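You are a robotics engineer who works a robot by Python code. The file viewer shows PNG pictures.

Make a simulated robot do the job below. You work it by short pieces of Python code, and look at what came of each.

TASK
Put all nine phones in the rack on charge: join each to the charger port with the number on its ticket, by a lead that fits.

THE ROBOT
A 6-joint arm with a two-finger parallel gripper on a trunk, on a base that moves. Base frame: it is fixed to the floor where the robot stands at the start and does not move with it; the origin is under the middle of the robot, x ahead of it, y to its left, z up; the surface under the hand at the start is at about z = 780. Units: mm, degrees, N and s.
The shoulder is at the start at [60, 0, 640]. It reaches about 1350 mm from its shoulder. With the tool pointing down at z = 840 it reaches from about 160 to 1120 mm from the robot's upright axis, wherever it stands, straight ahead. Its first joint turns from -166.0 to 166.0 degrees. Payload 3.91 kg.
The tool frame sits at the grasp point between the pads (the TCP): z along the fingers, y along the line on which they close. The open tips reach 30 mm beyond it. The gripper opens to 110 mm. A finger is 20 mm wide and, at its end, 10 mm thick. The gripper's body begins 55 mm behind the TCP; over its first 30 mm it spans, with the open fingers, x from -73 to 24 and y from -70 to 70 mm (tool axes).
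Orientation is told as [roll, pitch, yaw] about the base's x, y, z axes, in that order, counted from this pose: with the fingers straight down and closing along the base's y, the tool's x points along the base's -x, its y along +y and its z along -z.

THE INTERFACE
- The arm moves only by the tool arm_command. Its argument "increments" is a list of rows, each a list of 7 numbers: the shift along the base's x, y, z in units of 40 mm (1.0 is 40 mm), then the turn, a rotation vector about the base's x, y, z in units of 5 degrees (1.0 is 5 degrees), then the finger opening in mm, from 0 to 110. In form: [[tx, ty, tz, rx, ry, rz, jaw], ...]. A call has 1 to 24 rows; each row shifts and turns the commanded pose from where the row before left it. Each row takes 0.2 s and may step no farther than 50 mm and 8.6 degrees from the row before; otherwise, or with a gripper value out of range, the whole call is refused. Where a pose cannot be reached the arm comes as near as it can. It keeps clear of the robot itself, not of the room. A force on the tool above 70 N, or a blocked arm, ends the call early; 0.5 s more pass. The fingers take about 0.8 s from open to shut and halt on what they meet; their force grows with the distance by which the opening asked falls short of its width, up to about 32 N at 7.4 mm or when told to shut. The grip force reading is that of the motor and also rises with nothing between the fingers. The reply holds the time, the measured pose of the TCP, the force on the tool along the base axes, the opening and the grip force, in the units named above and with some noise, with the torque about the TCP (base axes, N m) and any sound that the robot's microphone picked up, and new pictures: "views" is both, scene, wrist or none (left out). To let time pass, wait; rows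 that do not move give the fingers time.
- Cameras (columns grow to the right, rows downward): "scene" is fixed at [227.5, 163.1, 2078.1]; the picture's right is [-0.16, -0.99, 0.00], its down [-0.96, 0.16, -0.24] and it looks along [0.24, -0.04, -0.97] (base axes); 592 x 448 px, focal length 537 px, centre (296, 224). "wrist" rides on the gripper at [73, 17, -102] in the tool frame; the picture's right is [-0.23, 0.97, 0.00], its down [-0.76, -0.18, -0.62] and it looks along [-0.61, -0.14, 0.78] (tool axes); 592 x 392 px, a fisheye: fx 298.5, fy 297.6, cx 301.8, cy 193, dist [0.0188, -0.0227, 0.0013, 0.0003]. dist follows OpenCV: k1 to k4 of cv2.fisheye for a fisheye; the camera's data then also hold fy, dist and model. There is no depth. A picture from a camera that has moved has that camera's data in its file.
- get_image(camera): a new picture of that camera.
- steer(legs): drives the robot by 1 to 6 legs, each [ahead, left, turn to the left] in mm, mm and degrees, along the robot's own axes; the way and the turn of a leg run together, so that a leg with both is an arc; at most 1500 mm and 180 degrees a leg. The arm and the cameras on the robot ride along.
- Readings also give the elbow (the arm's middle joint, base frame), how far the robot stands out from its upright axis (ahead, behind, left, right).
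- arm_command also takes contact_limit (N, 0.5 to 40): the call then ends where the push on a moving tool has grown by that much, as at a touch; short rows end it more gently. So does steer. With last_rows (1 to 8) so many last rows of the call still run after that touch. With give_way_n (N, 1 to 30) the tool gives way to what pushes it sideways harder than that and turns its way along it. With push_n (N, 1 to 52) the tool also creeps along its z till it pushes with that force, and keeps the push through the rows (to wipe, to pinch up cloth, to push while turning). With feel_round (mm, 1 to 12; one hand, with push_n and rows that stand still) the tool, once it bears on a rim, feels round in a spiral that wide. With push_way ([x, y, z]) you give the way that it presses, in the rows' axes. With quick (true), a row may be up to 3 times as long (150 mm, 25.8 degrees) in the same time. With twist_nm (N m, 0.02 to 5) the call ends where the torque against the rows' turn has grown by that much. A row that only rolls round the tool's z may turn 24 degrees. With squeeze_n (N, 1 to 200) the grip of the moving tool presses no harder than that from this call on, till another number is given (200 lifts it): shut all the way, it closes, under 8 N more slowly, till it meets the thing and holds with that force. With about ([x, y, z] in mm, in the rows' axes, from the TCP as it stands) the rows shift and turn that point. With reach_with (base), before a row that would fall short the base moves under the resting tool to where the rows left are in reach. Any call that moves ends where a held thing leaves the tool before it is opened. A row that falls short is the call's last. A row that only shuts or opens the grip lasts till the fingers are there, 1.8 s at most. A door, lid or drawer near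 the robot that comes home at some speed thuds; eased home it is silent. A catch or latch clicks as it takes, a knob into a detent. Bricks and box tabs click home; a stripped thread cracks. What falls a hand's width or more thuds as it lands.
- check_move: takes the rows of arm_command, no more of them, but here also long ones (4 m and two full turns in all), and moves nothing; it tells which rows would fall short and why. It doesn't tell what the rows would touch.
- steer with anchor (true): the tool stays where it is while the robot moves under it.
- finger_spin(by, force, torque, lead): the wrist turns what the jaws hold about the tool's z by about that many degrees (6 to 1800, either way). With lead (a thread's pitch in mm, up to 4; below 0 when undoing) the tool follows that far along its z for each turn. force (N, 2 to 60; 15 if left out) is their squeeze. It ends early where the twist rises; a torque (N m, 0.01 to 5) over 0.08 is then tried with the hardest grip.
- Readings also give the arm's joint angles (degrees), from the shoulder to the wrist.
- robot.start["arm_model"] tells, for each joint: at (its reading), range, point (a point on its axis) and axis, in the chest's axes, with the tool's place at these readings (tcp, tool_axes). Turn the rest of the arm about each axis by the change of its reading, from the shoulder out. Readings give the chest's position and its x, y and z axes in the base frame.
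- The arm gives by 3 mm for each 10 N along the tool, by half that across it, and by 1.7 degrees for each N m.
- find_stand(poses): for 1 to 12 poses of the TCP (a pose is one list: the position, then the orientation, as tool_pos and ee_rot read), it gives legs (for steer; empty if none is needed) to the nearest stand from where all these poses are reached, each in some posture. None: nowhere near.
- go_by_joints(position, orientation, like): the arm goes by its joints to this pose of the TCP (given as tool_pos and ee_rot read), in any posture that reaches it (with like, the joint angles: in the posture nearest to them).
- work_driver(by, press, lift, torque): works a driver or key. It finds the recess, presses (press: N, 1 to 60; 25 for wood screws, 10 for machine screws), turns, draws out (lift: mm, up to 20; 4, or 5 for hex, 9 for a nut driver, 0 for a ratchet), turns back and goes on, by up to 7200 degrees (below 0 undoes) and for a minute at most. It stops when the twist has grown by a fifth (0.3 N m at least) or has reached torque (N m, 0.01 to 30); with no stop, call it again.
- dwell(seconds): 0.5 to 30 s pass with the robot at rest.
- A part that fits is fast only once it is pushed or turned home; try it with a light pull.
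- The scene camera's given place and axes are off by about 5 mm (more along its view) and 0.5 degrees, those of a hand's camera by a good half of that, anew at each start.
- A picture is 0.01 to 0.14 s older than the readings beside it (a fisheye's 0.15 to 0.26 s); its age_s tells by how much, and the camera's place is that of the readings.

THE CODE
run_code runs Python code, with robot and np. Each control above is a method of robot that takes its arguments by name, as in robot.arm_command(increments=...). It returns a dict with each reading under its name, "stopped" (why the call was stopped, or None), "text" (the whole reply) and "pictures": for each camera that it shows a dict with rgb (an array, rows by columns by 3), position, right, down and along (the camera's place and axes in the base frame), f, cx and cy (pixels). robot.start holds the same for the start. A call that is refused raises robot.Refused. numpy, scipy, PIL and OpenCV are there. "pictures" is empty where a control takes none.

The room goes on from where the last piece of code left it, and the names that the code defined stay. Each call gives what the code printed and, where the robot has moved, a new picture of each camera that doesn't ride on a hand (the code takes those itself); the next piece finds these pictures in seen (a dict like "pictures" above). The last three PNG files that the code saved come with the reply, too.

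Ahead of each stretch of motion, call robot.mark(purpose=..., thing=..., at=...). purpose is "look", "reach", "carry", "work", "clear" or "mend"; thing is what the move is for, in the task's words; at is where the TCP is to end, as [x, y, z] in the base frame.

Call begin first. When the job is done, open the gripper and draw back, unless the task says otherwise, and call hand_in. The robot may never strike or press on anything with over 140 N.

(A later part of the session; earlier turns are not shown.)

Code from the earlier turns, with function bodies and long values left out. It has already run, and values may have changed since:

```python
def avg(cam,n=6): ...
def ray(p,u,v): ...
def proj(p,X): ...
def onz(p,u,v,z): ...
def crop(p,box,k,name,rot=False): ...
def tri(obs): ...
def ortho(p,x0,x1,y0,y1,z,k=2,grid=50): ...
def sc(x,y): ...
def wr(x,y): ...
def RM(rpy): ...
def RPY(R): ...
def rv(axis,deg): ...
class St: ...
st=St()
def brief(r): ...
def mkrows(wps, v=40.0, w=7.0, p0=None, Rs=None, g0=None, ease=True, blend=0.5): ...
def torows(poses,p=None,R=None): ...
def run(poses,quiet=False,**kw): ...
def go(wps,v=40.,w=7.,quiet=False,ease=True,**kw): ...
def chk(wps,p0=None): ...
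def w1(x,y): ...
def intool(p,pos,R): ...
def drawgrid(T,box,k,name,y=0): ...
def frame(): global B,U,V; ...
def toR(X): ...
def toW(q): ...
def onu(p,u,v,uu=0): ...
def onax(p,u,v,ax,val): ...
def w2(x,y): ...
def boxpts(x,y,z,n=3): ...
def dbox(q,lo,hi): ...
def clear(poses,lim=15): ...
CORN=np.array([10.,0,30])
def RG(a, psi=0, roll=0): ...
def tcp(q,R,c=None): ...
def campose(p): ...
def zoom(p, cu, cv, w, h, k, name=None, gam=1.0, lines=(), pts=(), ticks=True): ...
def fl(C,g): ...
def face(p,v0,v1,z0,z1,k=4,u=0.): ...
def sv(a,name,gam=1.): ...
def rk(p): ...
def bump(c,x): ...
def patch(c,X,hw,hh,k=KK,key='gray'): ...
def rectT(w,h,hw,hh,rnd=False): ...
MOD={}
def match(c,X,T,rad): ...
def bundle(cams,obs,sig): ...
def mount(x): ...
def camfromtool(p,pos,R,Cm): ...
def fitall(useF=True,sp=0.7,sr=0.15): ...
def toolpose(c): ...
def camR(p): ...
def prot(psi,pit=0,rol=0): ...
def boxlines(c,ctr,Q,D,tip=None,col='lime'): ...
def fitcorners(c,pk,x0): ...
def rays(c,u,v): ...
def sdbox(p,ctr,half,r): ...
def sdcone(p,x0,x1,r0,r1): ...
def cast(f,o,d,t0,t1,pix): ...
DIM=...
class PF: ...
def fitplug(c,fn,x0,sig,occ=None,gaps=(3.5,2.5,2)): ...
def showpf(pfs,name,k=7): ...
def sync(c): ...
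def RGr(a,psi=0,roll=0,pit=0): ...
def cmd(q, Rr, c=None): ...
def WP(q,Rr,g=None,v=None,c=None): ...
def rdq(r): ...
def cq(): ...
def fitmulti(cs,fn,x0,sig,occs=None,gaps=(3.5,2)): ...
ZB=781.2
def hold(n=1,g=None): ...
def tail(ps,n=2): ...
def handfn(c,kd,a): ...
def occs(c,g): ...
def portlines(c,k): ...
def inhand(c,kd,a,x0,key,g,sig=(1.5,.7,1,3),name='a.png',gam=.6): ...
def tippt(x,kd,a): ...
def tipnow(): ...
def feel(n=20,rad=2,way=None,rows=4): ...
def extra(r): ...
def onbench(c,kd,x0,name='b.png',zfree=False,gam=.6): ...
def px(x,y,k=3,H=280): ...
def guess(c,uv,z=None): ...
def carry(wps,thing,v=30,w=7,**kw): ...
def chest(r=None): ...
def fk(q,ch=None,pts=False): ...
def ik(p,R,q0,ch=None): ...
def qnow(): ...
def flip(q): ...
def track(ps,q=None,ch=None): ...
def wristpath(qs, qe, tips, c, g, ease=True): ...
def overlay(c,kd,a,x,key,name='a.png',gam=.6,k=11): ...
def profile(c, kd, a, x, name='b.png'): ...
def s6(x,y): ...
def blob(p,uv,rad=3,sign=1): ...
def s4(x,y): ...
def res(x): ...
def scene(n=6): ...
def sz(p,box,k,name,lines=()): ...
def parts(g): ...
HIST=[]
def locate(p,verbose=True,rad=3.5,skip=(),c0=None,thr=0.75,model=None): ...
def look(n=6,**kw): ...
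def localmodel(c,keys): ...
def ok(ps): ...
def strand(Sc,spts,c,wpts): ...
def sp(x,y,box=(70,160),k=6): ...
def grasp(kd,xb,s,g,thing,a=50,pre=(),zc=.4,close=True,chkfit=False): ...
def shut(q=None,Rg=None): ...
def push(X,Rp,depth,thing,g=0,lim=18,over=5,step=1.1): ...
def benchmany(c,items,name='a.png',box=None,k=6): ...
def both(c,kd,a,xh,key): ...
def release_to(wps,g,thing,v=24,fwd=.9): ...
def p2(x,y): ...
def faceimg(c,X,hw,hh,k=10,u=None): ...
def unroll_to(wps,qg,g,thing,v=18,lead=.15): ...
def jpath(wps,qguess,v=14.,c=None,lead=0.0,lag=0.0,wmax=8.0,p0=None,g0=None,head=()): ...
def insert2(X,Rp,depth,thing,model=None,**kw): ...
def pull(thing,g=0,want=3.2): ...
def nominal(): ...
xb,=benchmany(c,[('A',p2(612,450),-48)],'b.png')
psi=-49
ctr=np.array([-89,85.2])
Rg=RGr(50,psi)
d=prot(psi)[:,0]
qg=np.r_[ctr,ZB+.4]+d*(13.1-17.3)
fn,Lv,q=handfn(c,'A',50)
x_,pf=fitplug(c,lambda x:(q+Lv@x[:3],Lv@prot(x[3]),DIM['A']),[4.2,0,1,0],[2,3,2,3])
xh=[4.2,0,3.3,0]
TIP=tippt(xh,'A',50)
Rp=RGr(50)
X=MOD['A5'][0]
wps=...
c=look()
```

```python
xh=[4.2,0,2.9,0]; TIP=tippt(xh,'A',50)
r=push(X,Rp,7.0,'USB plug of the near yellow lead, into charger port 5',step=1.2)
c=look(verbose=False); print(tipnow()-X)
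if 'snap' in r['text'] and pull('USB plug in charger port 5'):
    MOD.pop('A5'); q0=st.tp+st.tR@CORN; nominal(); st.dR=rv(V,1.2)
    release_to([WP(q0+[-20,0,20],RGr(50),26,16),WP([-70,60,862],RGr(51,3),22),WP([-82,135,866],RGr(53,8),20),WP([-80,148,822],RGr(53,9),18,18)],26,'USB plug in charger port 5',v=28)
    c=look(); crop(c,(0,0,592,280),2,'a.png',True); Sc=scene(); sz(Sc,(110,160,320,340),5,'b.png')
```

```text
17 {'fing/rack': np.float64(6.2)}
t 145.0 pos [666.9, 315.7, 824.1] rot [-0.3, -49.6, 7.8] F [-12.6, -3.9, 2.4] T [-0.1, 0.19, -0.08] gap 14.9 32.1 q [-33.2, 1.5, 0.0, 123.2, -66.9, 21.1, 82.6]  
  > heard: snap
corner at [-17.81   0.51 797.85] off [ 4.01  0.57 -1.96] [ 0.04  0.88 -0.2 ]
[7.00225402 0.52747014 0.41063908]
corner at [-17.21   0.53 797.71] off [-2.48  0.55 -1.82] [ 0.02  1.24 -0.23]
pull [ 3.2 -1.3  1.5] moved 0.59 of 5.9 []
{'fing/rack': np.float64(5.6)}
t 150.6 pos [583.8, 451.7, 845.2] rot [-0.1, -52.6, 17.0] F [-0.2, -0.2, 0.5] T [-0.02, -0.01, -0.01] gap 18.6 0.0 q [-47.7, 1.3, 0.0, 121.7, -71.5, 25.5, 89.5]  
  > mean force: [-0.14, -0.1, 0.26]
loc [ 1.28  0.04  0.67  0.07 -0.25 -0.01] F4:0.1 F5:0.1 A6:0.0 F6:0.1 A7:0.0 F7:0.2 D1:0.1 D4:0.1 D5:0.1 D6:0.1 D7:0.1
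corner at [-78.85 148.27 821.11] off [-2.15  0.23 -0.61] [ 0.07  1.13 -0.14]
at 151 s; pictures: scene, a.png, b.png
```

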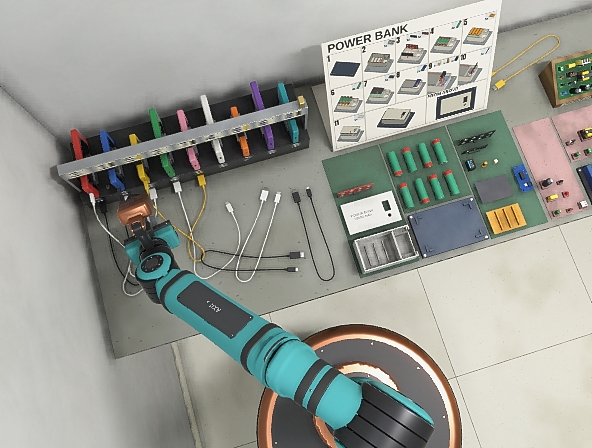

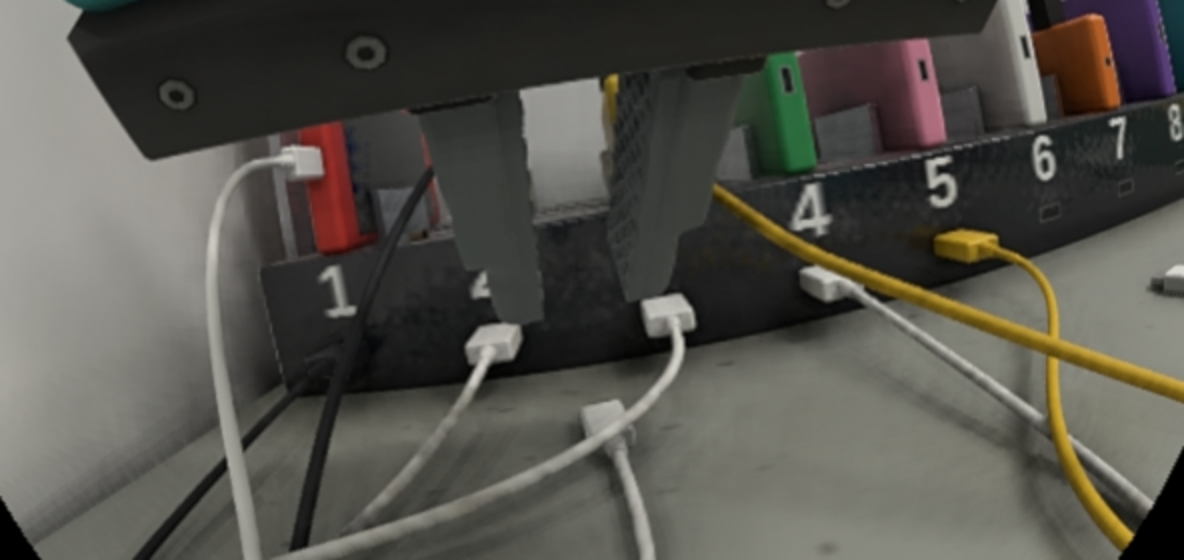

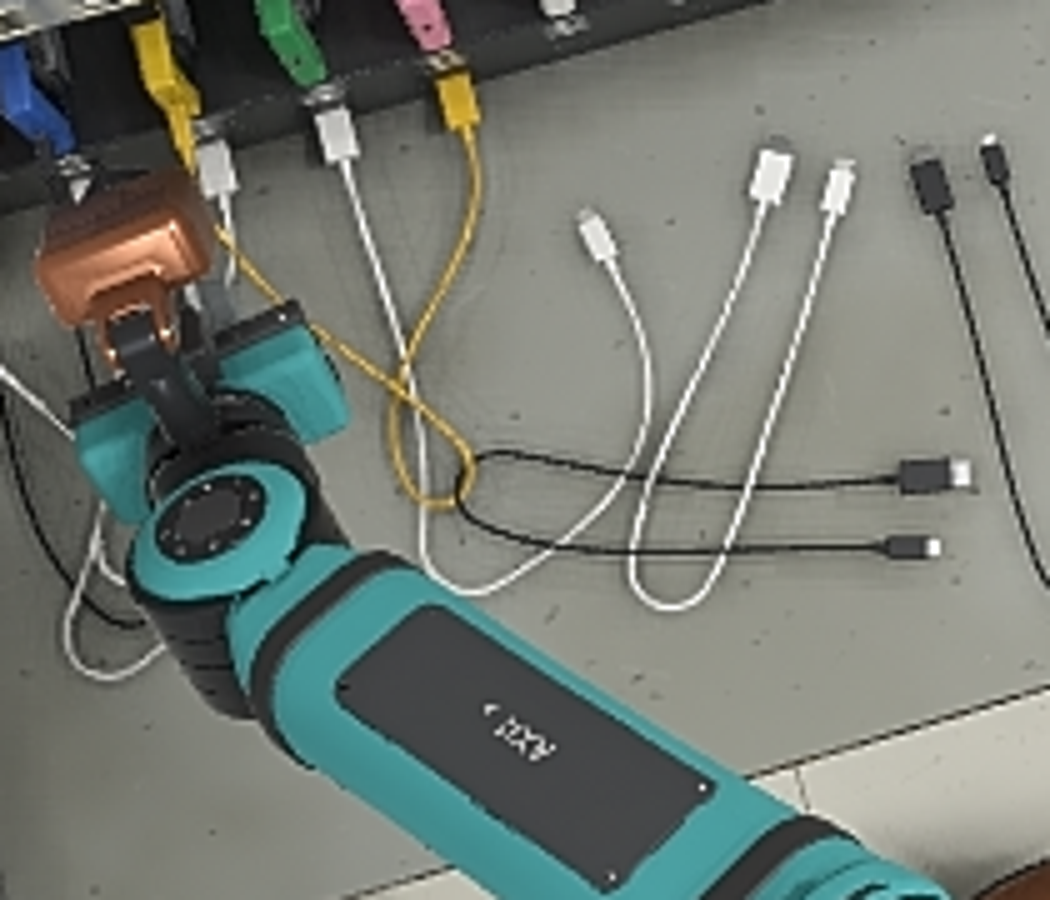

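```python
D=DIM['w']; old=[h for h in HIST if abs((toolpose(h)[0]+toolpose(h)[1]@CORN)[0]+91.97)<.1][0]
xx,pfs=fitmulti([old],lambda x:(np.array([x[0],x[1],ZB+3.4]),prot(x[2]),D),[-65.5,149.7,9],[4,4,10],gaps=(4,2)); print(xx)
L=boxlines(c,np.array([-65.5,149.7,ZB+3.4]),prot(8.8),[D['L'],D['W'],D['H']],[D['tl'],D['tw'],D['th']])
uv=proj(c,[-65.5,149.7,785]); zoom(c,uv[0],uv[1],80,60,8,'a.png',.7,L)
def o3(x,y): return (470-(x+.5)/3-.5,230-(y+.5)/3-.5)
strand(old,[o3(*a) for a in((150,292),(195,335),(205,400),(185,470),(150,535))],c,[p2(*a) for a in((675,320),(678,355),(655,395),(600,438),(520,480),(400,525),(280,556))])
```

```text
[-63.72402348 148.794929     5.38135226]
[-52. 126. 799.] 0.2
[-74. 134. 796.] 0.6
[-96. 150. 796.] 0.2
[-112.  165.  796.] 0.2
[-121.  174.  798.] 0.1
at 151 s; pictures: a.png
```

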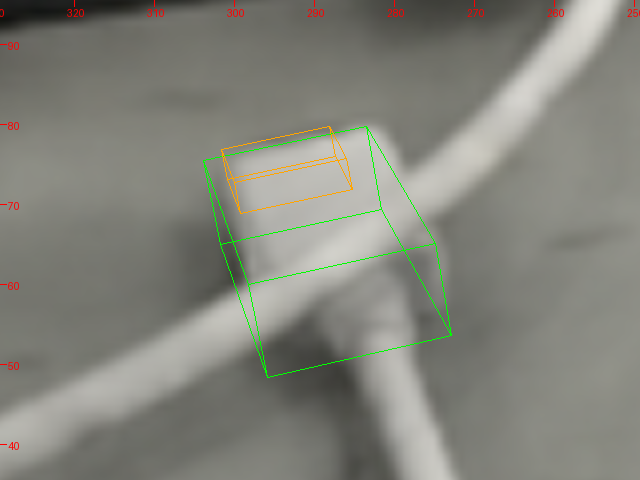

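```python
Rg=RGr(53,7)
c=grasp('w',[-64.8,148.8,7],16,17.5,'small plug of the first white lead',a=53,pre=[WP([-60,158,804],Rg,17.5,14),WP([-60,158,791.5],Rg,17.5,7)],close=False)
crop(c,(130,30,470,230),3,'a.png',True)
```

```text
{}
loc [ 0.34 -0.31  0.86 -0.   -0.34  0.14] D4:0.1 D6:0.1 D7:0.1
corner at [-69.95 148.5  785.76] off [-1.47 -0.02 -1.97] [-0.3   1.17 -0.41]
at 152 s; pictures: scene, a.png
```

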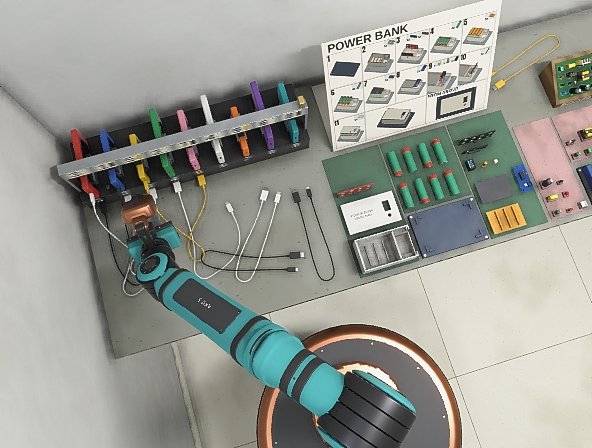

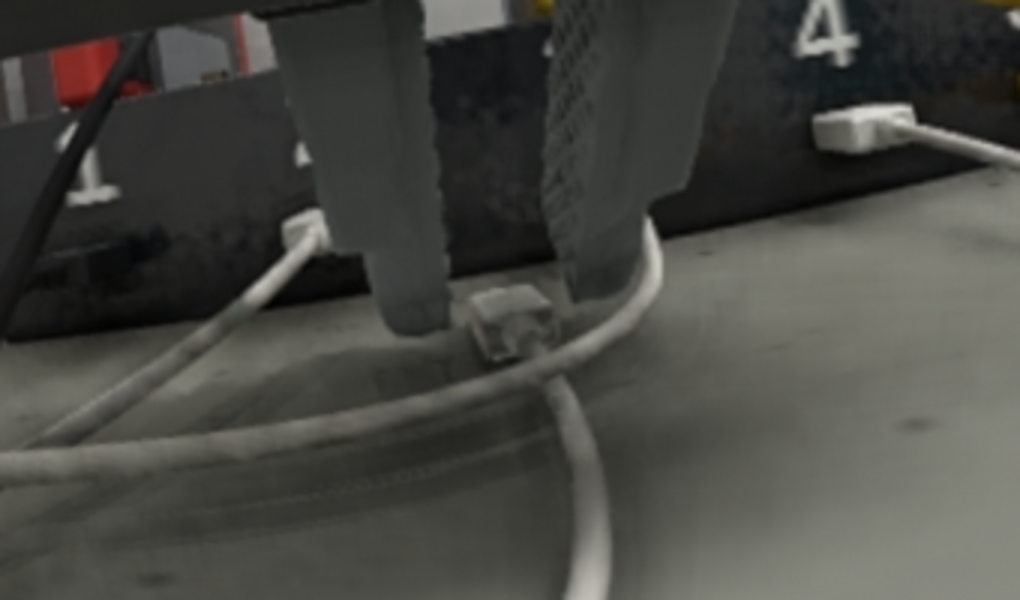

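```python
r=shut(st.gq+[0,0,.3])
A=53; xh=[4.5,0,2.8,0]; TIP=tippt(xh,'w',A); X=MOD['F4'][0]; Rp=RGr(A,-1,90); st.dR=rv(V,1.0); st.dp=B@np.array([-1.2,1.2,-1.3])
pa=jpath([WP([-70,150,825],Rg,0),WP([-76,140,880],Rg,0),WP([-68,85,884],Rg,0),WP(X+[-17,2,0],Rp,0,None,TIP)],[-15,-45,100],v=14,lead=.18,lag=.03)
robot.mark(purpose='carry',thing='small plug of the first white lead, to the green phone',at=pa[-1][0].tolist())
r=run(tail(pa)); extra(r)
c=look(); both(c,'w',A,xh,'F4'); crop(c,(0,0,592,280),2,'c.png',True)
```

```text
t 153.3 pos [594.3, 453.8, 809.2] rot [-0.5, -53.1, 14.7] F [0.6, -0.5, 4.9] T [0.01, -0.06, 0.01] gap 10.7 32.0 q [-47.8, 4.4, 0.0, 122.8, -80.2, 26.8, 100.6]  
....++++.............
tilt -1.0
N 18 q [-48.   5. 122. -77.  26.  98.] -> [-26.   1. 134. -24. -47. 107.] {'fing/bench': np.float64(4.1)}
t 157.6 pos [637.3, 353.9, 874.6] rot [89.5, 0.3, -47.4] F [0.2, 0.7, -0.6] T [0.01, -0.03, 0.01] gap 10.7 31.8 q [-26.8, 0.7, 0.0, 134.2, -22.3, -46.6, 105.8]  
  > mean force: [0.32, -0.25, -0.14]
loc [-0.63 -0.39  0.65 -0.01 -0.11  0.01] D3:0.2 D4:0.2
corner at [-40.26  67.34 875.34] off [-1.19  0.95 -0.52] [0.08 0.49 1.03]
in hand [4.5 0.  2.8 0. ] tip-port [-17.07   1.84  -0.98] axis [ 0.999 -0.035 -0.009] wide [0.009 0.001 1.   ]
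at 158 s; pictures: scene, a.png, c.png
```

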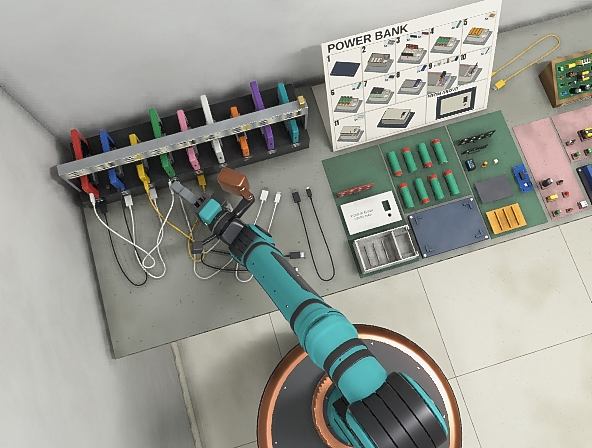

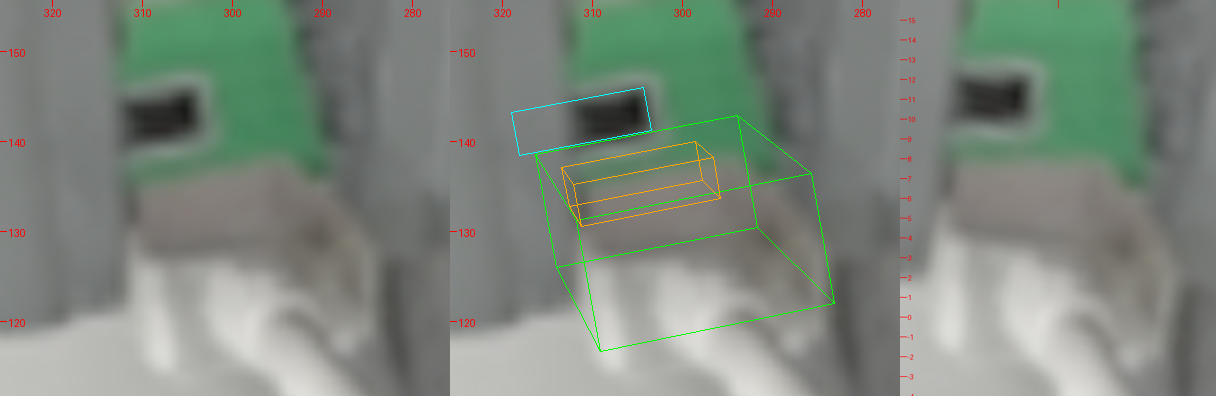

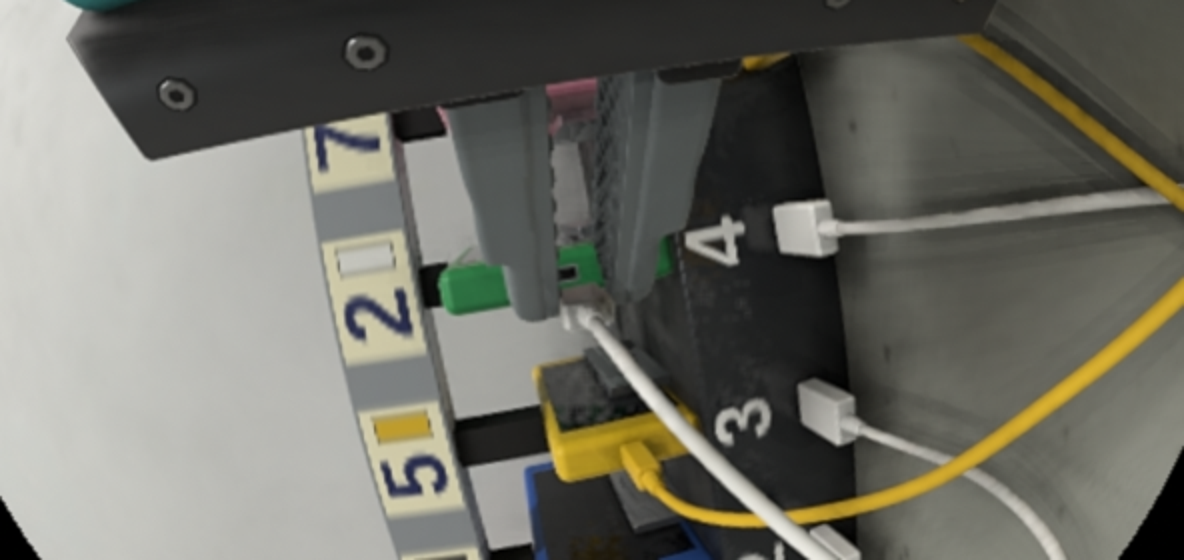

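```python
xh=[4.3,-.1,.5,.7]; TIP=tippt(xh,'w',A); Rp=RGr(A,-.5,90)
LM=localmodel(c,['T4','T3','D4','D3']); st.LM=LM
r,c=insert2(X,Rp,6.8,'small plug of the first white lead, into the green phone',model=LM,step=1.0,over=5)
overlay(c,'w',A,xh,'F4',k=8)
held='snap' in r['text'] and pull('small plug in the green phone')
Sc=scene(); sz(Sc,(80,160,320,340),5,'b.png')
```

```text
loc [-0.7   0.64  0.12  0.06 -0.18  0.19] T4:0.0 T3:0.1 D4:0.2 D3:0.1
corner at [-27.22  62.83 876.17] off [-1.57  0.94 -0.47] [-0.03  0.14  0.78]
tip-port [-4.12  0.11 -0.19]
16 {'fing/rack': np.float64(5.7)}
t 162.4 pos [663.2, 351.2, 876.4] rot [89.6, -0.1, -45.1] F [-12.3, -1.4, -2.4] T [-0.06, 0.08, 0.32] gap 10.7 32.1 q [-24.4, 3.0, 0.0, 131.6, -28.2, -47.9, 109.4]  
  > heard: snap
corner at [-15.67  62.64 876.52] off [ 3.    1.12 -0.78] [0.19 0.13 0.15]
tip-port [7.44 0.07 0.3 ]
in hand [ 4.3 -0.1  0.5  0.7] tip-port [7.44 0.07 0.3 ] axis [ 1.   -0.01 -0.  ] wide [0.    0.004 1.   ]
corner at [-15.54  62.82 876.35] off [-2.8   0.94 -0.6 ] [0.18 0.29 0.67]
pull [ 2.5  2.3 -2.2] moved 0.13 of 5.7 []
at 164 s; pictures: scene, a.png, b.png
```

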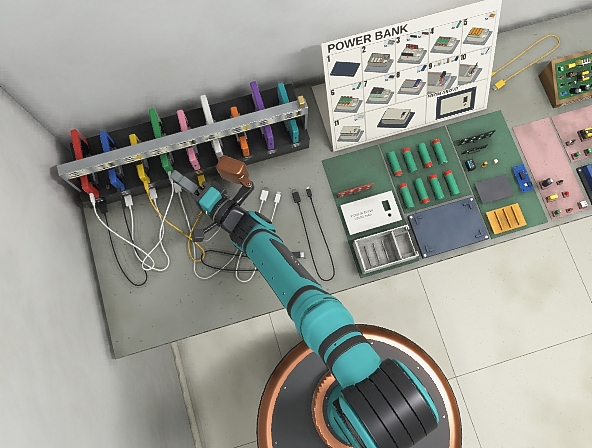

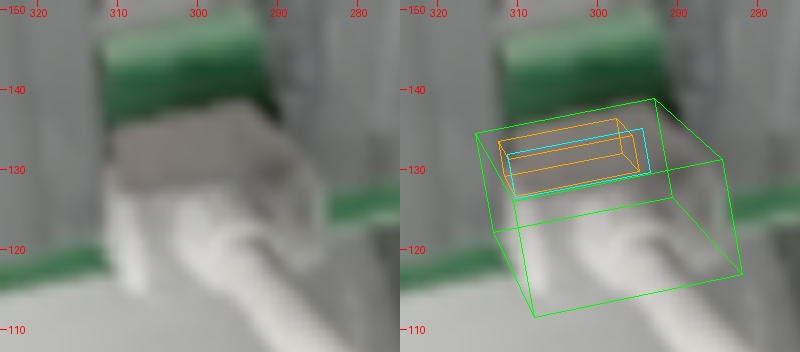

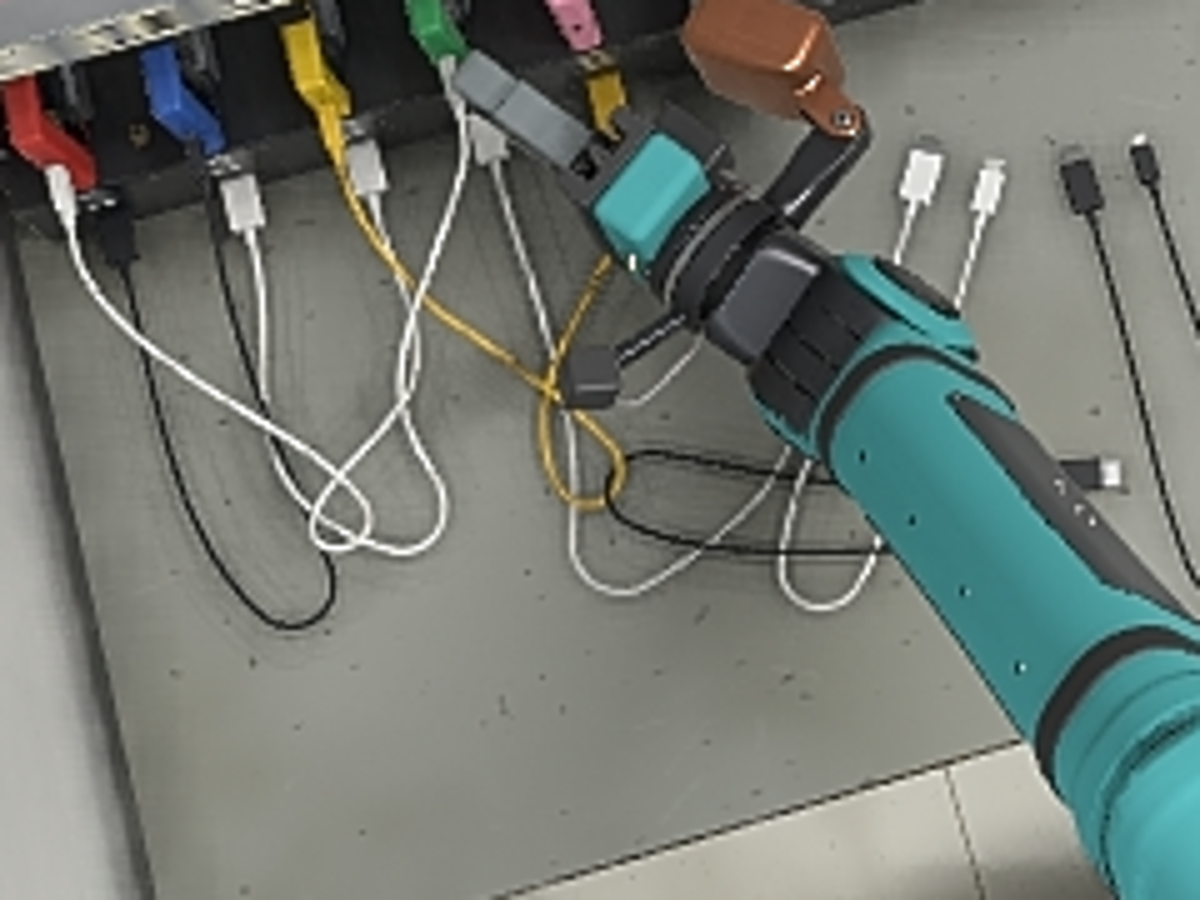

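```python
MOD.pop('F4'); st.LM=None; q0=st.tp+st.tR@CORN; nominal()
release_to([WP(q0+[-26,-18,4],st.tR,22,12),WP([-80,10,892],st.tR,20,16)],22,'small plug in the green phone',fwd=.8)
p_before=np.array(st.r['tool_pos']); 
robot.mark(purpose='reach',thing='small plug of the third white lead (base shifts right under the resting hand)',at=st.p.tolist())
r=robot.steer(legs=[[float(-V[0]*270),float(-V[1]*270),0]],anchor=True); st.r=r; brief(r); print(r['text'])
st.p=np.array(r['tool_pos'],float); st.R=RM(r['ee_rot'])
c=look(rad=7); crop(c,(0,0,592,280),2,'a.png',True)
```

```text
{'fing/rack': np.float64(5.4)}
t 167.2 pos [606.2, 289.7, 891.0] rot [89.9, 0.3, -45.8] F [0.6, -0.3, 0.1] T [0.0, -0.01, 0.01] gap 19.7 0.0 q [-20.2, -5.1, 0.0, 138.5, -33.0, -48.4, 113.4]  
  > mean force: [0.53, -0.52, 0.43]
t 173.1 pos [604.3, 290.6, 889.5] rot [89.9, 0.2, -45.8] F [0.5, -0.1, 0.4] T [0.02, -0.02, -0.01] gap 19.7 0.0 q [-48.9, 6.2, 0.0, 125.8, 6.9, -42.2, 84.9]  
clock: 173.1
tool_pos: [604.3, 290.6, 889.5]
ee_rot: [89.9, 0.2, -45.8]
wrist_force: [0.5, -0.1, 0.4]
ft_torque: [0.02, -0.02, -0.01]
finger_gap: 19.7
finger_force: 0.0
joint angles: [-48.9, 6.2, 0.0, 125.8, 6.9, -42.2, 84.9]
elbow: [169.5, -180.2, 1224.4]
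robot x, y, heading: [36.0, -266.9, -0.1]
stands out: [619.0, 305.0, 586.0, 305.0]
chest position: [97.2, -265.6, 638.0]
chest axes: [[1.0, 0.0, -0.0025], [0.0, 1.0, -0.0018], [0.0025, 0.0018, 1.0]]
loc [-0.25 -0.59  0.41  0.14 -0.11 -0.09] F5:0.1 D3:0.1 D4:0.1
corner at [-80.43   9.11 891.03] off [-0.6   1.1  -1.54] [-0.12  0.25  0.04]
at 173 s; pictures: scene, a.png
```

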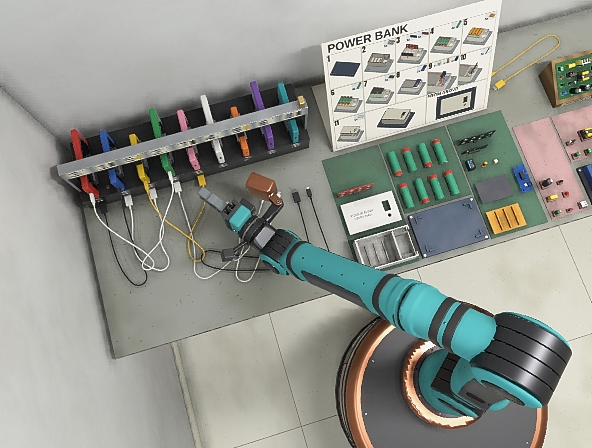

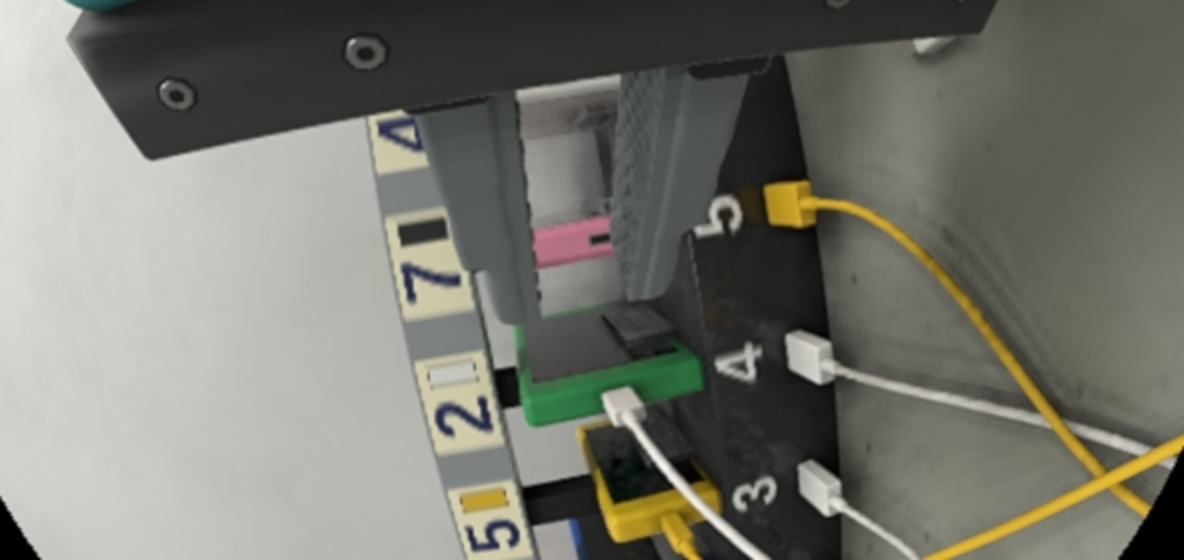

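```python
def hist(u,tol=.06): return [h for h in HIST if abs((toolpose(h)[0]+toolpose(h)[1]@CORN)[0]-u)<tol][-1]
xb,=benchmany(hist(-39.5),[('w',p2(910,375),10)],'b.png')
Rg=RGr(53,xb[2]); d=prot(xb[2])[:,0]; qg=np.array([xb[0],xb[1],ZB])-d*4.5; st.dR=np.eye(3)
pa=jpath([WP([-100,-20,870],Rg,19),WP(qg-d*10+[0,0,34],Rg,18)],[-70,30,90],v=12)
robot.mark(purpose='reach',thing='small plug of the third white lead',at=cmd(qg,Rg)[0].tolist())
r=run(tail(pa)); c=look(); crop(c,(0,0,592,280),2,'a.png',True)
xb2,=benchmany(c,[('w',proj(c,[xb[0],xb[1],788]),xb[2])],'b.png')
```

```text
w [-96.51 -47.15   8.82  -0.  ] rms 8.4
........+++++........
tilt 0.0
N 15 q [-49.   6. 126.   7. -42.  85.] -> [-55.   4. 119. -72.  32.  95.] {}
t 176.6 pos [579.3, 251.3, 841.1] rot [-0.1, -52.7, 16.6] F [-0.6, -1.2, 0.0] T [0.02, -0.02, -0.01] gap 18.8 0.0 q [-55.3, 4.1, 0.0, 119.1, -72.0, 31.7, 94.9]  
loc [ 0.96 -0.03  1.31  0.76  0.08 -0.11] F6:0.1 A7:0.1 A8:0.2 F8:0.1 A9:0.2 F9:0.5 D2:0.2 D3:0.1 D4:0.1 D7:0.1 D8:0.5 D9:0.3 T1:0.2
corner at [-110.21  -48.09  816.01] off [-1.24 -0.18 -2.36] [-0.69 -0.13 -0.08]
w [-94.   -46.55  10.25  -1.16] rms 9.6
at 177 s; pictures: scene, a.png, b.png
```

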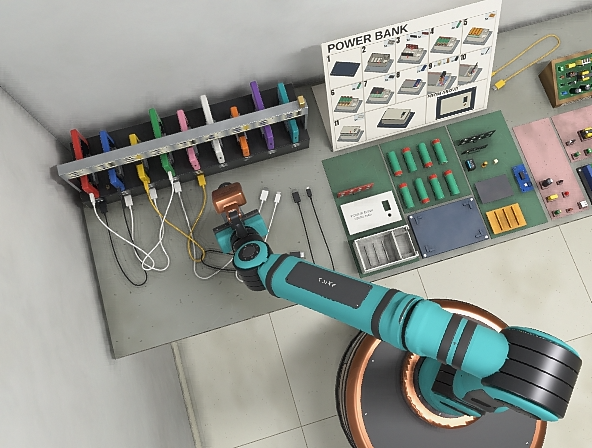

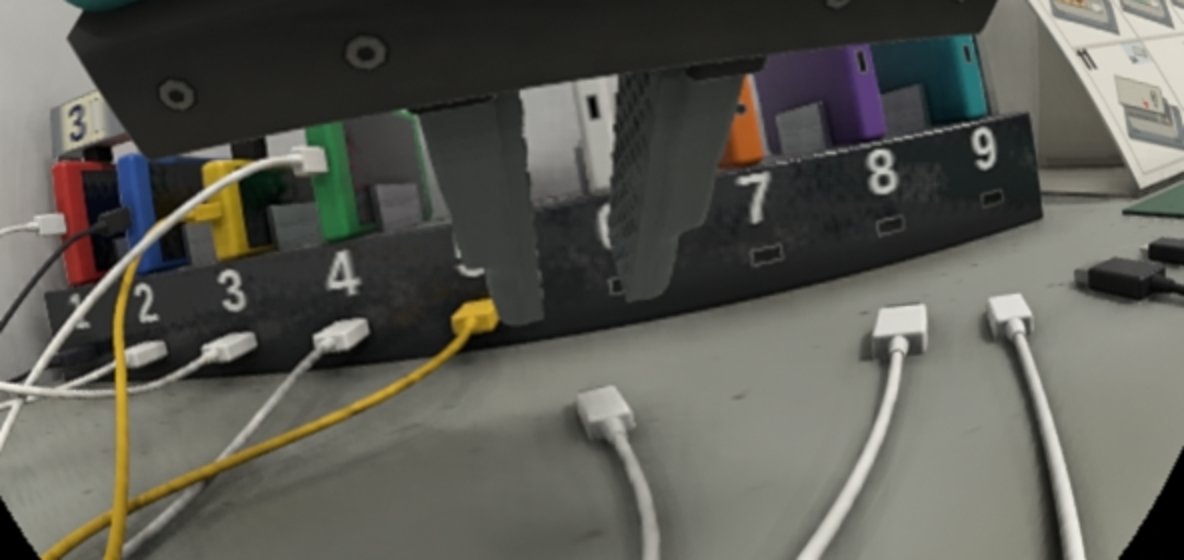

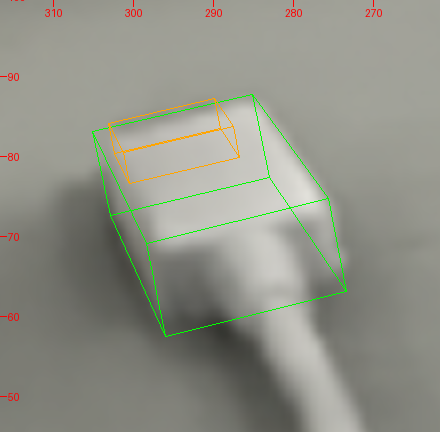

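```python
def benchmany(c,items,name='a.png',box=None,k=6):
    L=[]; out=[]
    for kd,uv,psi in items:
        D=DIM[kd]; g=guess(c,uv,ZB+D['H']); fn=lambda x:(np.array([x[0],x[1],ZB+D['H']/2-.15]),prot(x[2]),D)
        x,pf=fitplug(c,fn,[g[0],g[1],psi],[4,4,8]); print(kd,x.round(2),'rms',pf.rms.round(1)); out.append(x)
        ctr,Q,_=fn(x); L+=boxlines(c,ctr,Q,[D['L'],D['W'],D['H']],[D['tl'],D['tw'],D['th']])
    P=np.vstack([np.array(l[0]) for l in L]); lo,hi=P.min(0)-12,P.max(0)+12; m=(lo+hi)/2; w,h=(hi-lo).astype(int)
    if name: zoom(c,m[0],m[1],int(w),int(h),int(min(6,900//w)),name,.75,L)
    return out
MOD.pop('T1');MOD.pop('T2')
cc=locate(c['raw'],skip=('D8','D9','F9'))
for k in('D8','D9'): MOD[k][1]=patch(cc,MOD[k][0],10,13)
Y,s_=match(cc,MOD['F9'][0],MOD['F9'][1],2); print('F9',Y); MOD['F9'][0]=np.array([-.3,-247.5,872.1])
xA6,xs6,xA8=benchmany(cc,[('A',p2(900,315),-33),('w',p2(1010,305),-30),('A',p2(1130,268),-2)],None)
r=grasp('w',[-96.6,-47,9.5],16,18,'small plug of the third white lead',a=53)
xh=[4.5,0,2.8,0]; TIP=tippt(xh,'w',A); X=MOD['F6'][0]; Rp=RGr(A,-1,90); st.dR=np.eye(3); st.dp=B@np.array([-1.,1.,-1.3])
pa=jpath([WP([-98,-47,822],Rg,0),WP([-72,-54,868],Rg,0),WP(X+[-17,2,0],Rp,0,None,TIP)],[0,-45,90],v=12,lead=.12,lag=.0)
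robot.mark(purpose='carry',thing='small plug of the third white lead, to the white phone',at=pa[-1][0].tolist())
r=run(tail(pa)); extra(r)
c=look(); both(c,'w',A,xh,'F6'); crop(c,(0,0,592,280),2,'c.png',True)
```

```text
loc [ 0.73 -0.1   0.7   0.75 -0.06 -0.09] F6:0.2 A7:0.1 A8:0.2 F8:0.2 A9:0.1 D2:0.2 D3:0.1 D4:0.0 D7:0.2
F9 [  -0.30581361 -247.65885547  872.2138343 ]
A [ -90.87 -137.32  -32.04] rms 7.6
w [-107.25 -167.18  -30.98] rms 8.7
A [-119.   -212.5     0.46] rms 10.3
{}
loc [ 1.39  0.55  0.39  0.02 -0.15  0.1 ] A7:0.1 A8:0.1 A9:0.0 D2:0.0 D3:0.0 D4:0.0 D7:0.2 D8:0.0 D9:0.0
corner at [-101.18  -47.19  784.3 ] off [-1.1  -0.73 -2.25] [-0.11  0.18 -0.01]
t 178.8 pos [589.5, 251.6, 807.5] rot [-0.2, -52.8, 17.7] F [0.1, -1.0, 2.6] T [0.03, -0.07, 0.01] gap 10.8 32.7 q [-54.4, 6.2, 0.0, 120.6, -78.1, 29.3, 100.8]  
........++++.........
tilt 0.0
N 17 q [-54.   7. 120. -78.  29. 101.] -> [-41.   7. 127.  -4. -44.  93.] {'fing/bench': np.float64(2.0)}
t 182.7 pos [653.2, 229.8, 875.7] rot [89.8, -0.2, -46.3] F [0.2, -0.3, 0.3] T [-0.01, 0.01, 0.0] gap 10.8 32.2 q [-41.0, 6.4, 0.0, 127.4, -4.0, -43.9, 92.6]  
  > mean force: [0.09, -0.36, 0.24]
loc [-0.63  0.13  0.6  -0.16 -0.19  0.14] F5:0.1 A6:0.1 D6:0.1
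corner at [-40.32 -56.38 876.33] off [-0.93  0.76 -1.65] [ 0.39  0.13 -0.06]
in hand [4.5 0.  2.8 0. ] tip-port [-17.07   2.26   0.43] axis [ 1.    -0.016  0.002] wide [-0.002  0.007  1.   ]
at 183 s; pictures: scene, a.png, c.png
```

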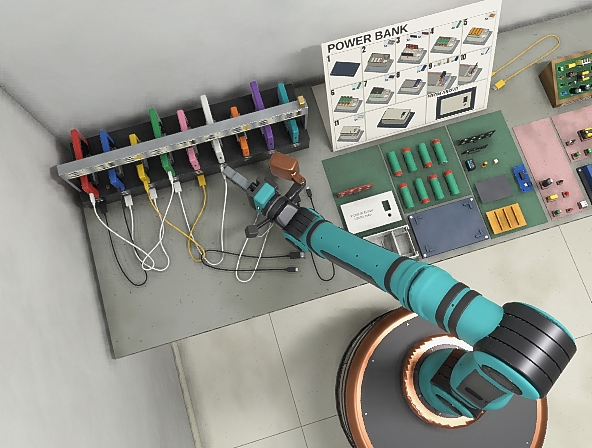

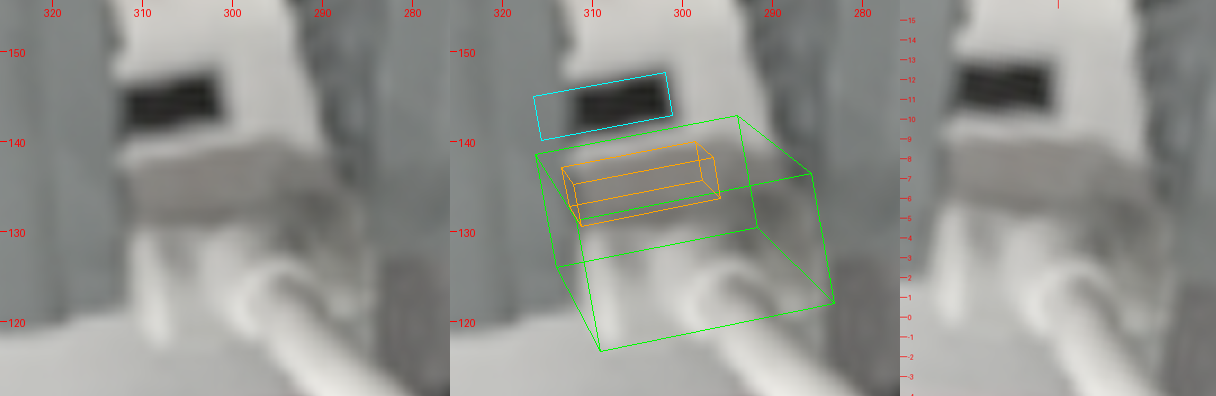

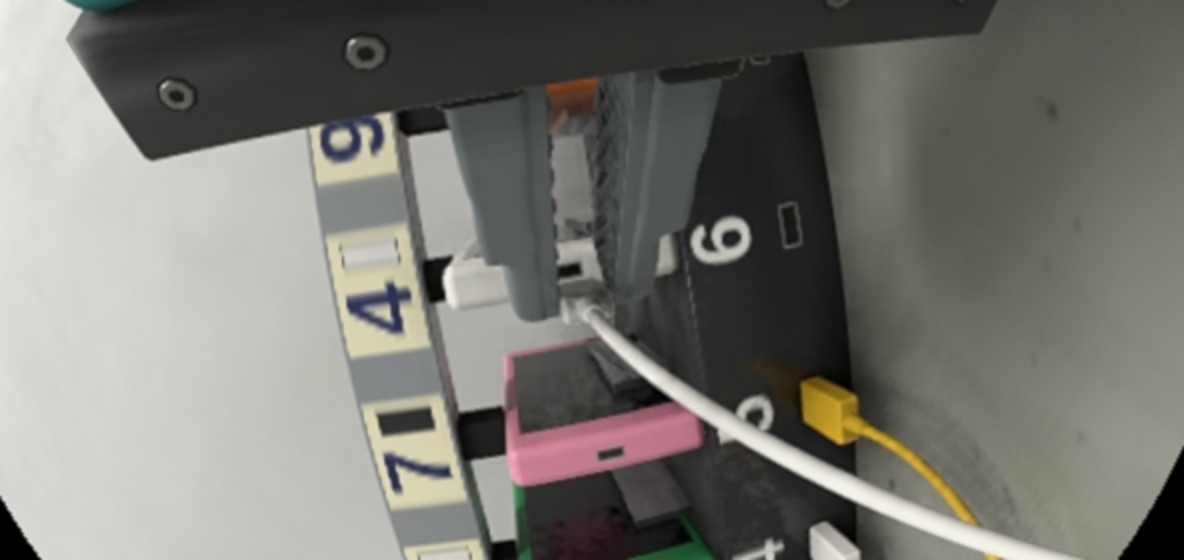

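```python
xh=[4.0,-.1,1.6,-.3]; TIP=tippt(xh,'w',A); Rp=RGr(A,-.5,90)
LM=localmodel(c,['T6','T5','D6','A6','F5']); st.LM=LM
r,c=insert2(X+[0,.1,0],Rp,7.0,'small plug of the third white lead, into the white phone',model=LM,step=1.0,over=5)
held='snap' in r['text'] and pull('small plug in the white phone')
Sc=scene(); sz(Sc,(170,170,350,320),6,'b.png')
```

```text
loc [-0.41  0.44  0.18  0.14 -0.2   0.09] T6:0.1 T5:0.0 D6:0.1 A6:0.0 F5:0.1
corner at [-27.5  -59.26 876.41] off [-0.72 -0.   -1.97] [ 0.23  0.24 -0.18]
tip-port [-4.7   0.81  0.36]
16 {'fing/rack': np.float64(4.6)}
t 187.5 pos [678.8, 229.4, 874.4] rot [89.8, 0.3, -45.4] F [-12.7, -0.8, -1.0] T [-0.03, 0.01, 0.16] gap 10.8 31.7 q [-38.9, 8.1, 0.0, 125.3, -8.2, -43.6, 96.1]  
  > heard: snap
corner at [-15.22 -60.36 876.26] off [ 3.71  0.34 -2.15] [ 0.09  0.21 -0.55]
tip-port [ 7.58 -0.19  0.16]
corner at [-15.09 -60.49 876.29] off [-2.2   0.46 -2.18] [0.12 0.26 0.2 ]
pull [ 1.7 -0.1 -0.6] moved 0.13 of 5.8 []
at 189 s; pictures: scene, b.png
```

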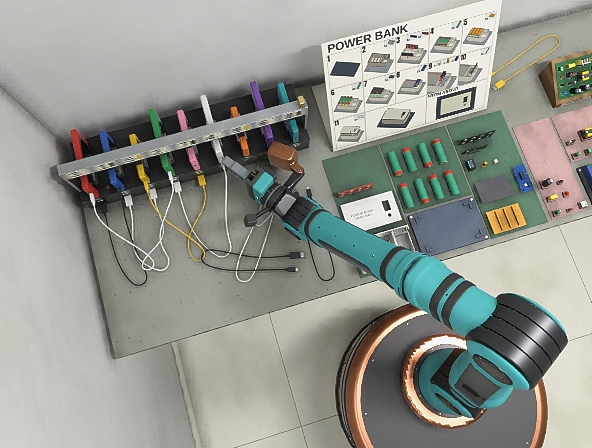

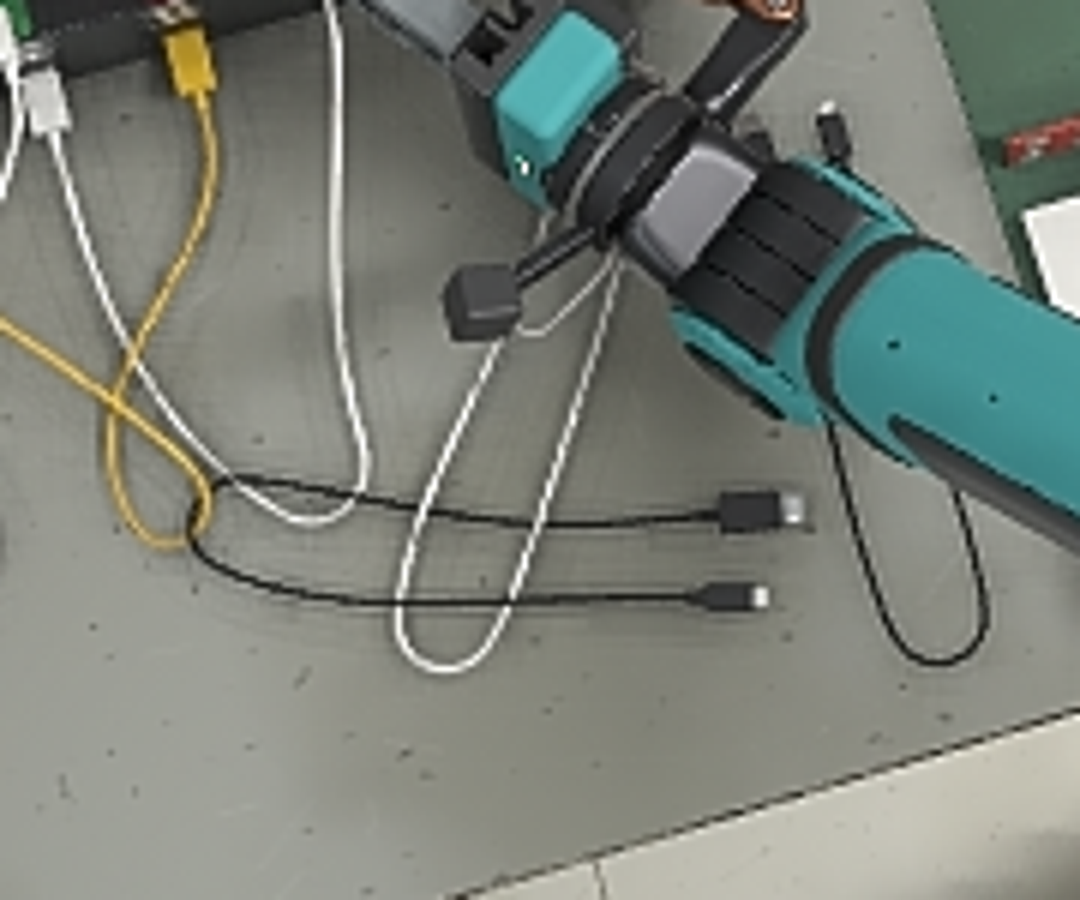

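```python
MOD.pop('F6'); st.LM=None; q0=st.tp+st.tR@CORN; st.dR=np.eye(3); st.dp=B@np.array([-1.,0,-2.])
Rg=RGr(50,-32); d=prot(-32)[:,0]; qg=np.array([-90.9,-137.3,ZB])-d*4.2
unroll_to([WP(q0+[-26,-18,4],st.tR,22),WP([-85,-112,880],st.tR,23),WP(qg-d*10+[0,0,36],Rg,24)],[-55,55,95],22,'small plug in the white phone',v=14,lead=.15)
c=look(); crop(c,(0,0,592,280),2,'a.png',True)
xA6,xs6=benchmany(c,[('A',proj(c,[-90.9,-137.3,789]),-32),('w',proj(c,[-107.2,-167.2,788]),-31)],'b.png')
```

```text
.........+++.........
tilt 0.0
N 19 q [-39.   8. 125.  -7. -44.  96.] -> [-55.   9. 112. -58.  63. 109.] {'fing/rack': np.float64(7.9)}
t 193.8 pos [601.3, 183.4, 842.2] rot [-0.2, -50.0, -23.9] F [1.0, -0.1, 1.0] T [-0.03, 0.0, -0.01] gap 24.0 0.1 q [-55.0, 8.4, 0.0, 112.5, -57.7, 62.8, 109.0]  
  > mean force: [0.06, -0.22, -0.02]
loc [ 0.39 -0.7   0.91  0.53 -0.2   0.04] F5:0.1 A6:0.1 A7:0.0 F7:0.1 F9:0.1 D5:0.2 D6:0.1 D7:0.2
corner at [-101.55 -129.11  817.45] off [-2.4  -0.66 -2.25] [-0.44  0.28 -0.43]
A [ -89.86 -137.96  -31.92] rms 11.6
w [-106.71 -167.96  -31.17] rms 8.0
at 194 s; pictures: scene, a.png, b.png
```

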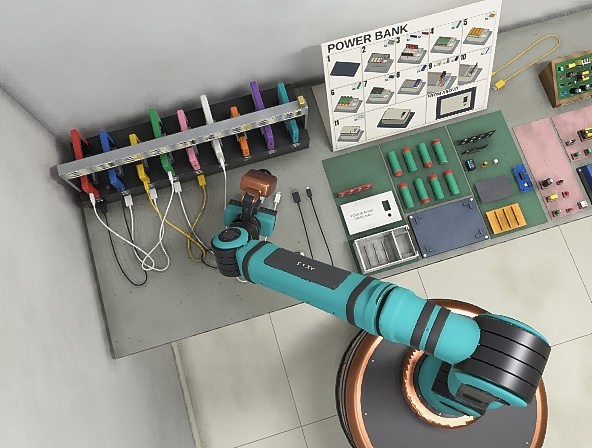

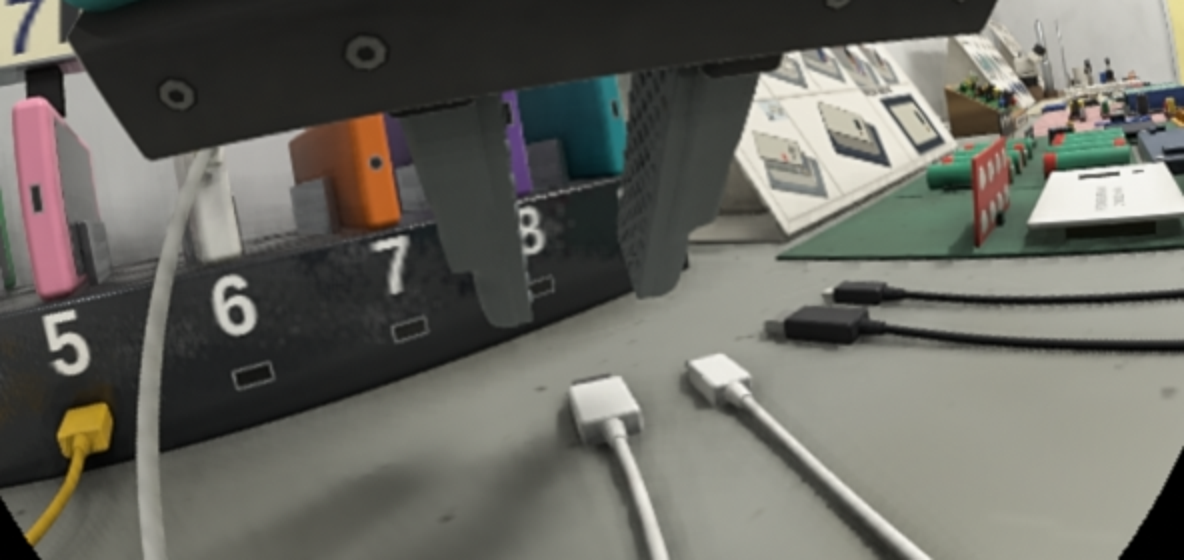

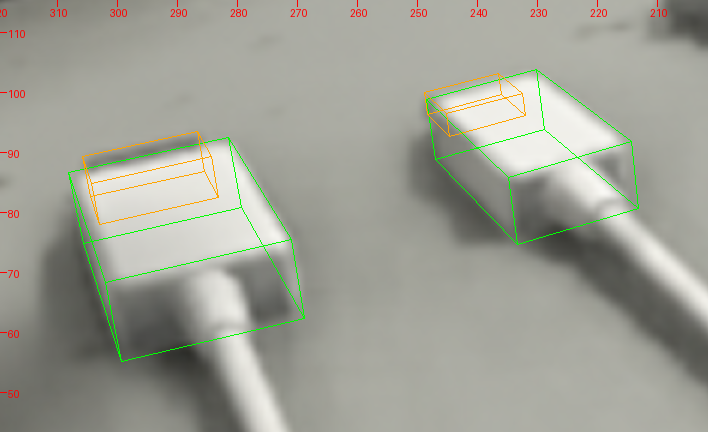

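```python
r=grasp('A',[-90.3,-137.7,-32],17.3,24,'USB plug of the fourth white lead')
xh=[4.2,0,3.2,0]; TIP=tippt(xh,'A',50); Rp=RGr(50); X=MOD['A6'][0]; st.dR=np.eye(3); st.dp=B@np.array([-1.5,.3,-1.7])
wps=[WP([-89,-132,798],RGr(50,-26),0,12),WP(X+[-34,-26,2],RGr(50,-6),0,18,TIP),WP(X+[-21,-2,0],Rp,0,13,TIP),WP(X+[-14,0,0],Rp,0,8,TIP)]
r=carry(wps,'USB plug of the fourth white lead, to charger port 6')
c=look(); both(c,'A',50,xh,'A6'); crop(c,(0,0,592,280),2,'c.png',True)
```

```text
{}
loc [-0.53 -0.34  1.38 -0.   -0.33 -0.03] A6:0.1 A7:0.1 D6:0.2 D7:0.3 D9:0.1
corner at [ -94.64 -136.39  784.81] off [-1.62  0.25 -2.66] [ 0.08  0.41 -0.06]
t 196.0 pos [609.3, 179.3, 807.6] rot [-0.7, -49.3, -23.7] F [-1.0, -0.1, 3.8] T [-0.05, 0.01, 0.0] gap 14.8 32.3 q [-54.0, 10.3, 0.0, 114.1, -58.8, 60.5, 111.3]  
{'fing/bench': np.float64(2.4)}
t 198.3 pos [652.8, 251.0, 823.0] rot [-0.1, -49.6, 7.8] F [0.1, -0.7, -0.4] T [-0.01, -0.01, -0.04] gap 14.8 32.0 q [-51.1, 10.2, 0.0, 112.5, -65.1, 35.3, 91.7]  
  > mean force: [0.31, 0.11, 0.08]
loc [-0.58 -0.36  0.08 -0.03 -0.02  0.12] A7:0.2 A8:0.1 A9:0.1 D3:0.0 D4:0.1 D5:0.3 D7:0.2 D8:0.1 D9:0.1
corner at [-39.63 -61.52 797.41] off [-0.67 -0.06 -2.03] [ 0.03 -0.22 -0.09]
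in hand [4.2 0.  3.2 0. ] tip-port [-14.82   0.4    0.23] axis [ 1.     0.002 -0.004] wide [-0.002  1.    -0.001]
at 198 s; pictures: scene, a.png, c.png
```

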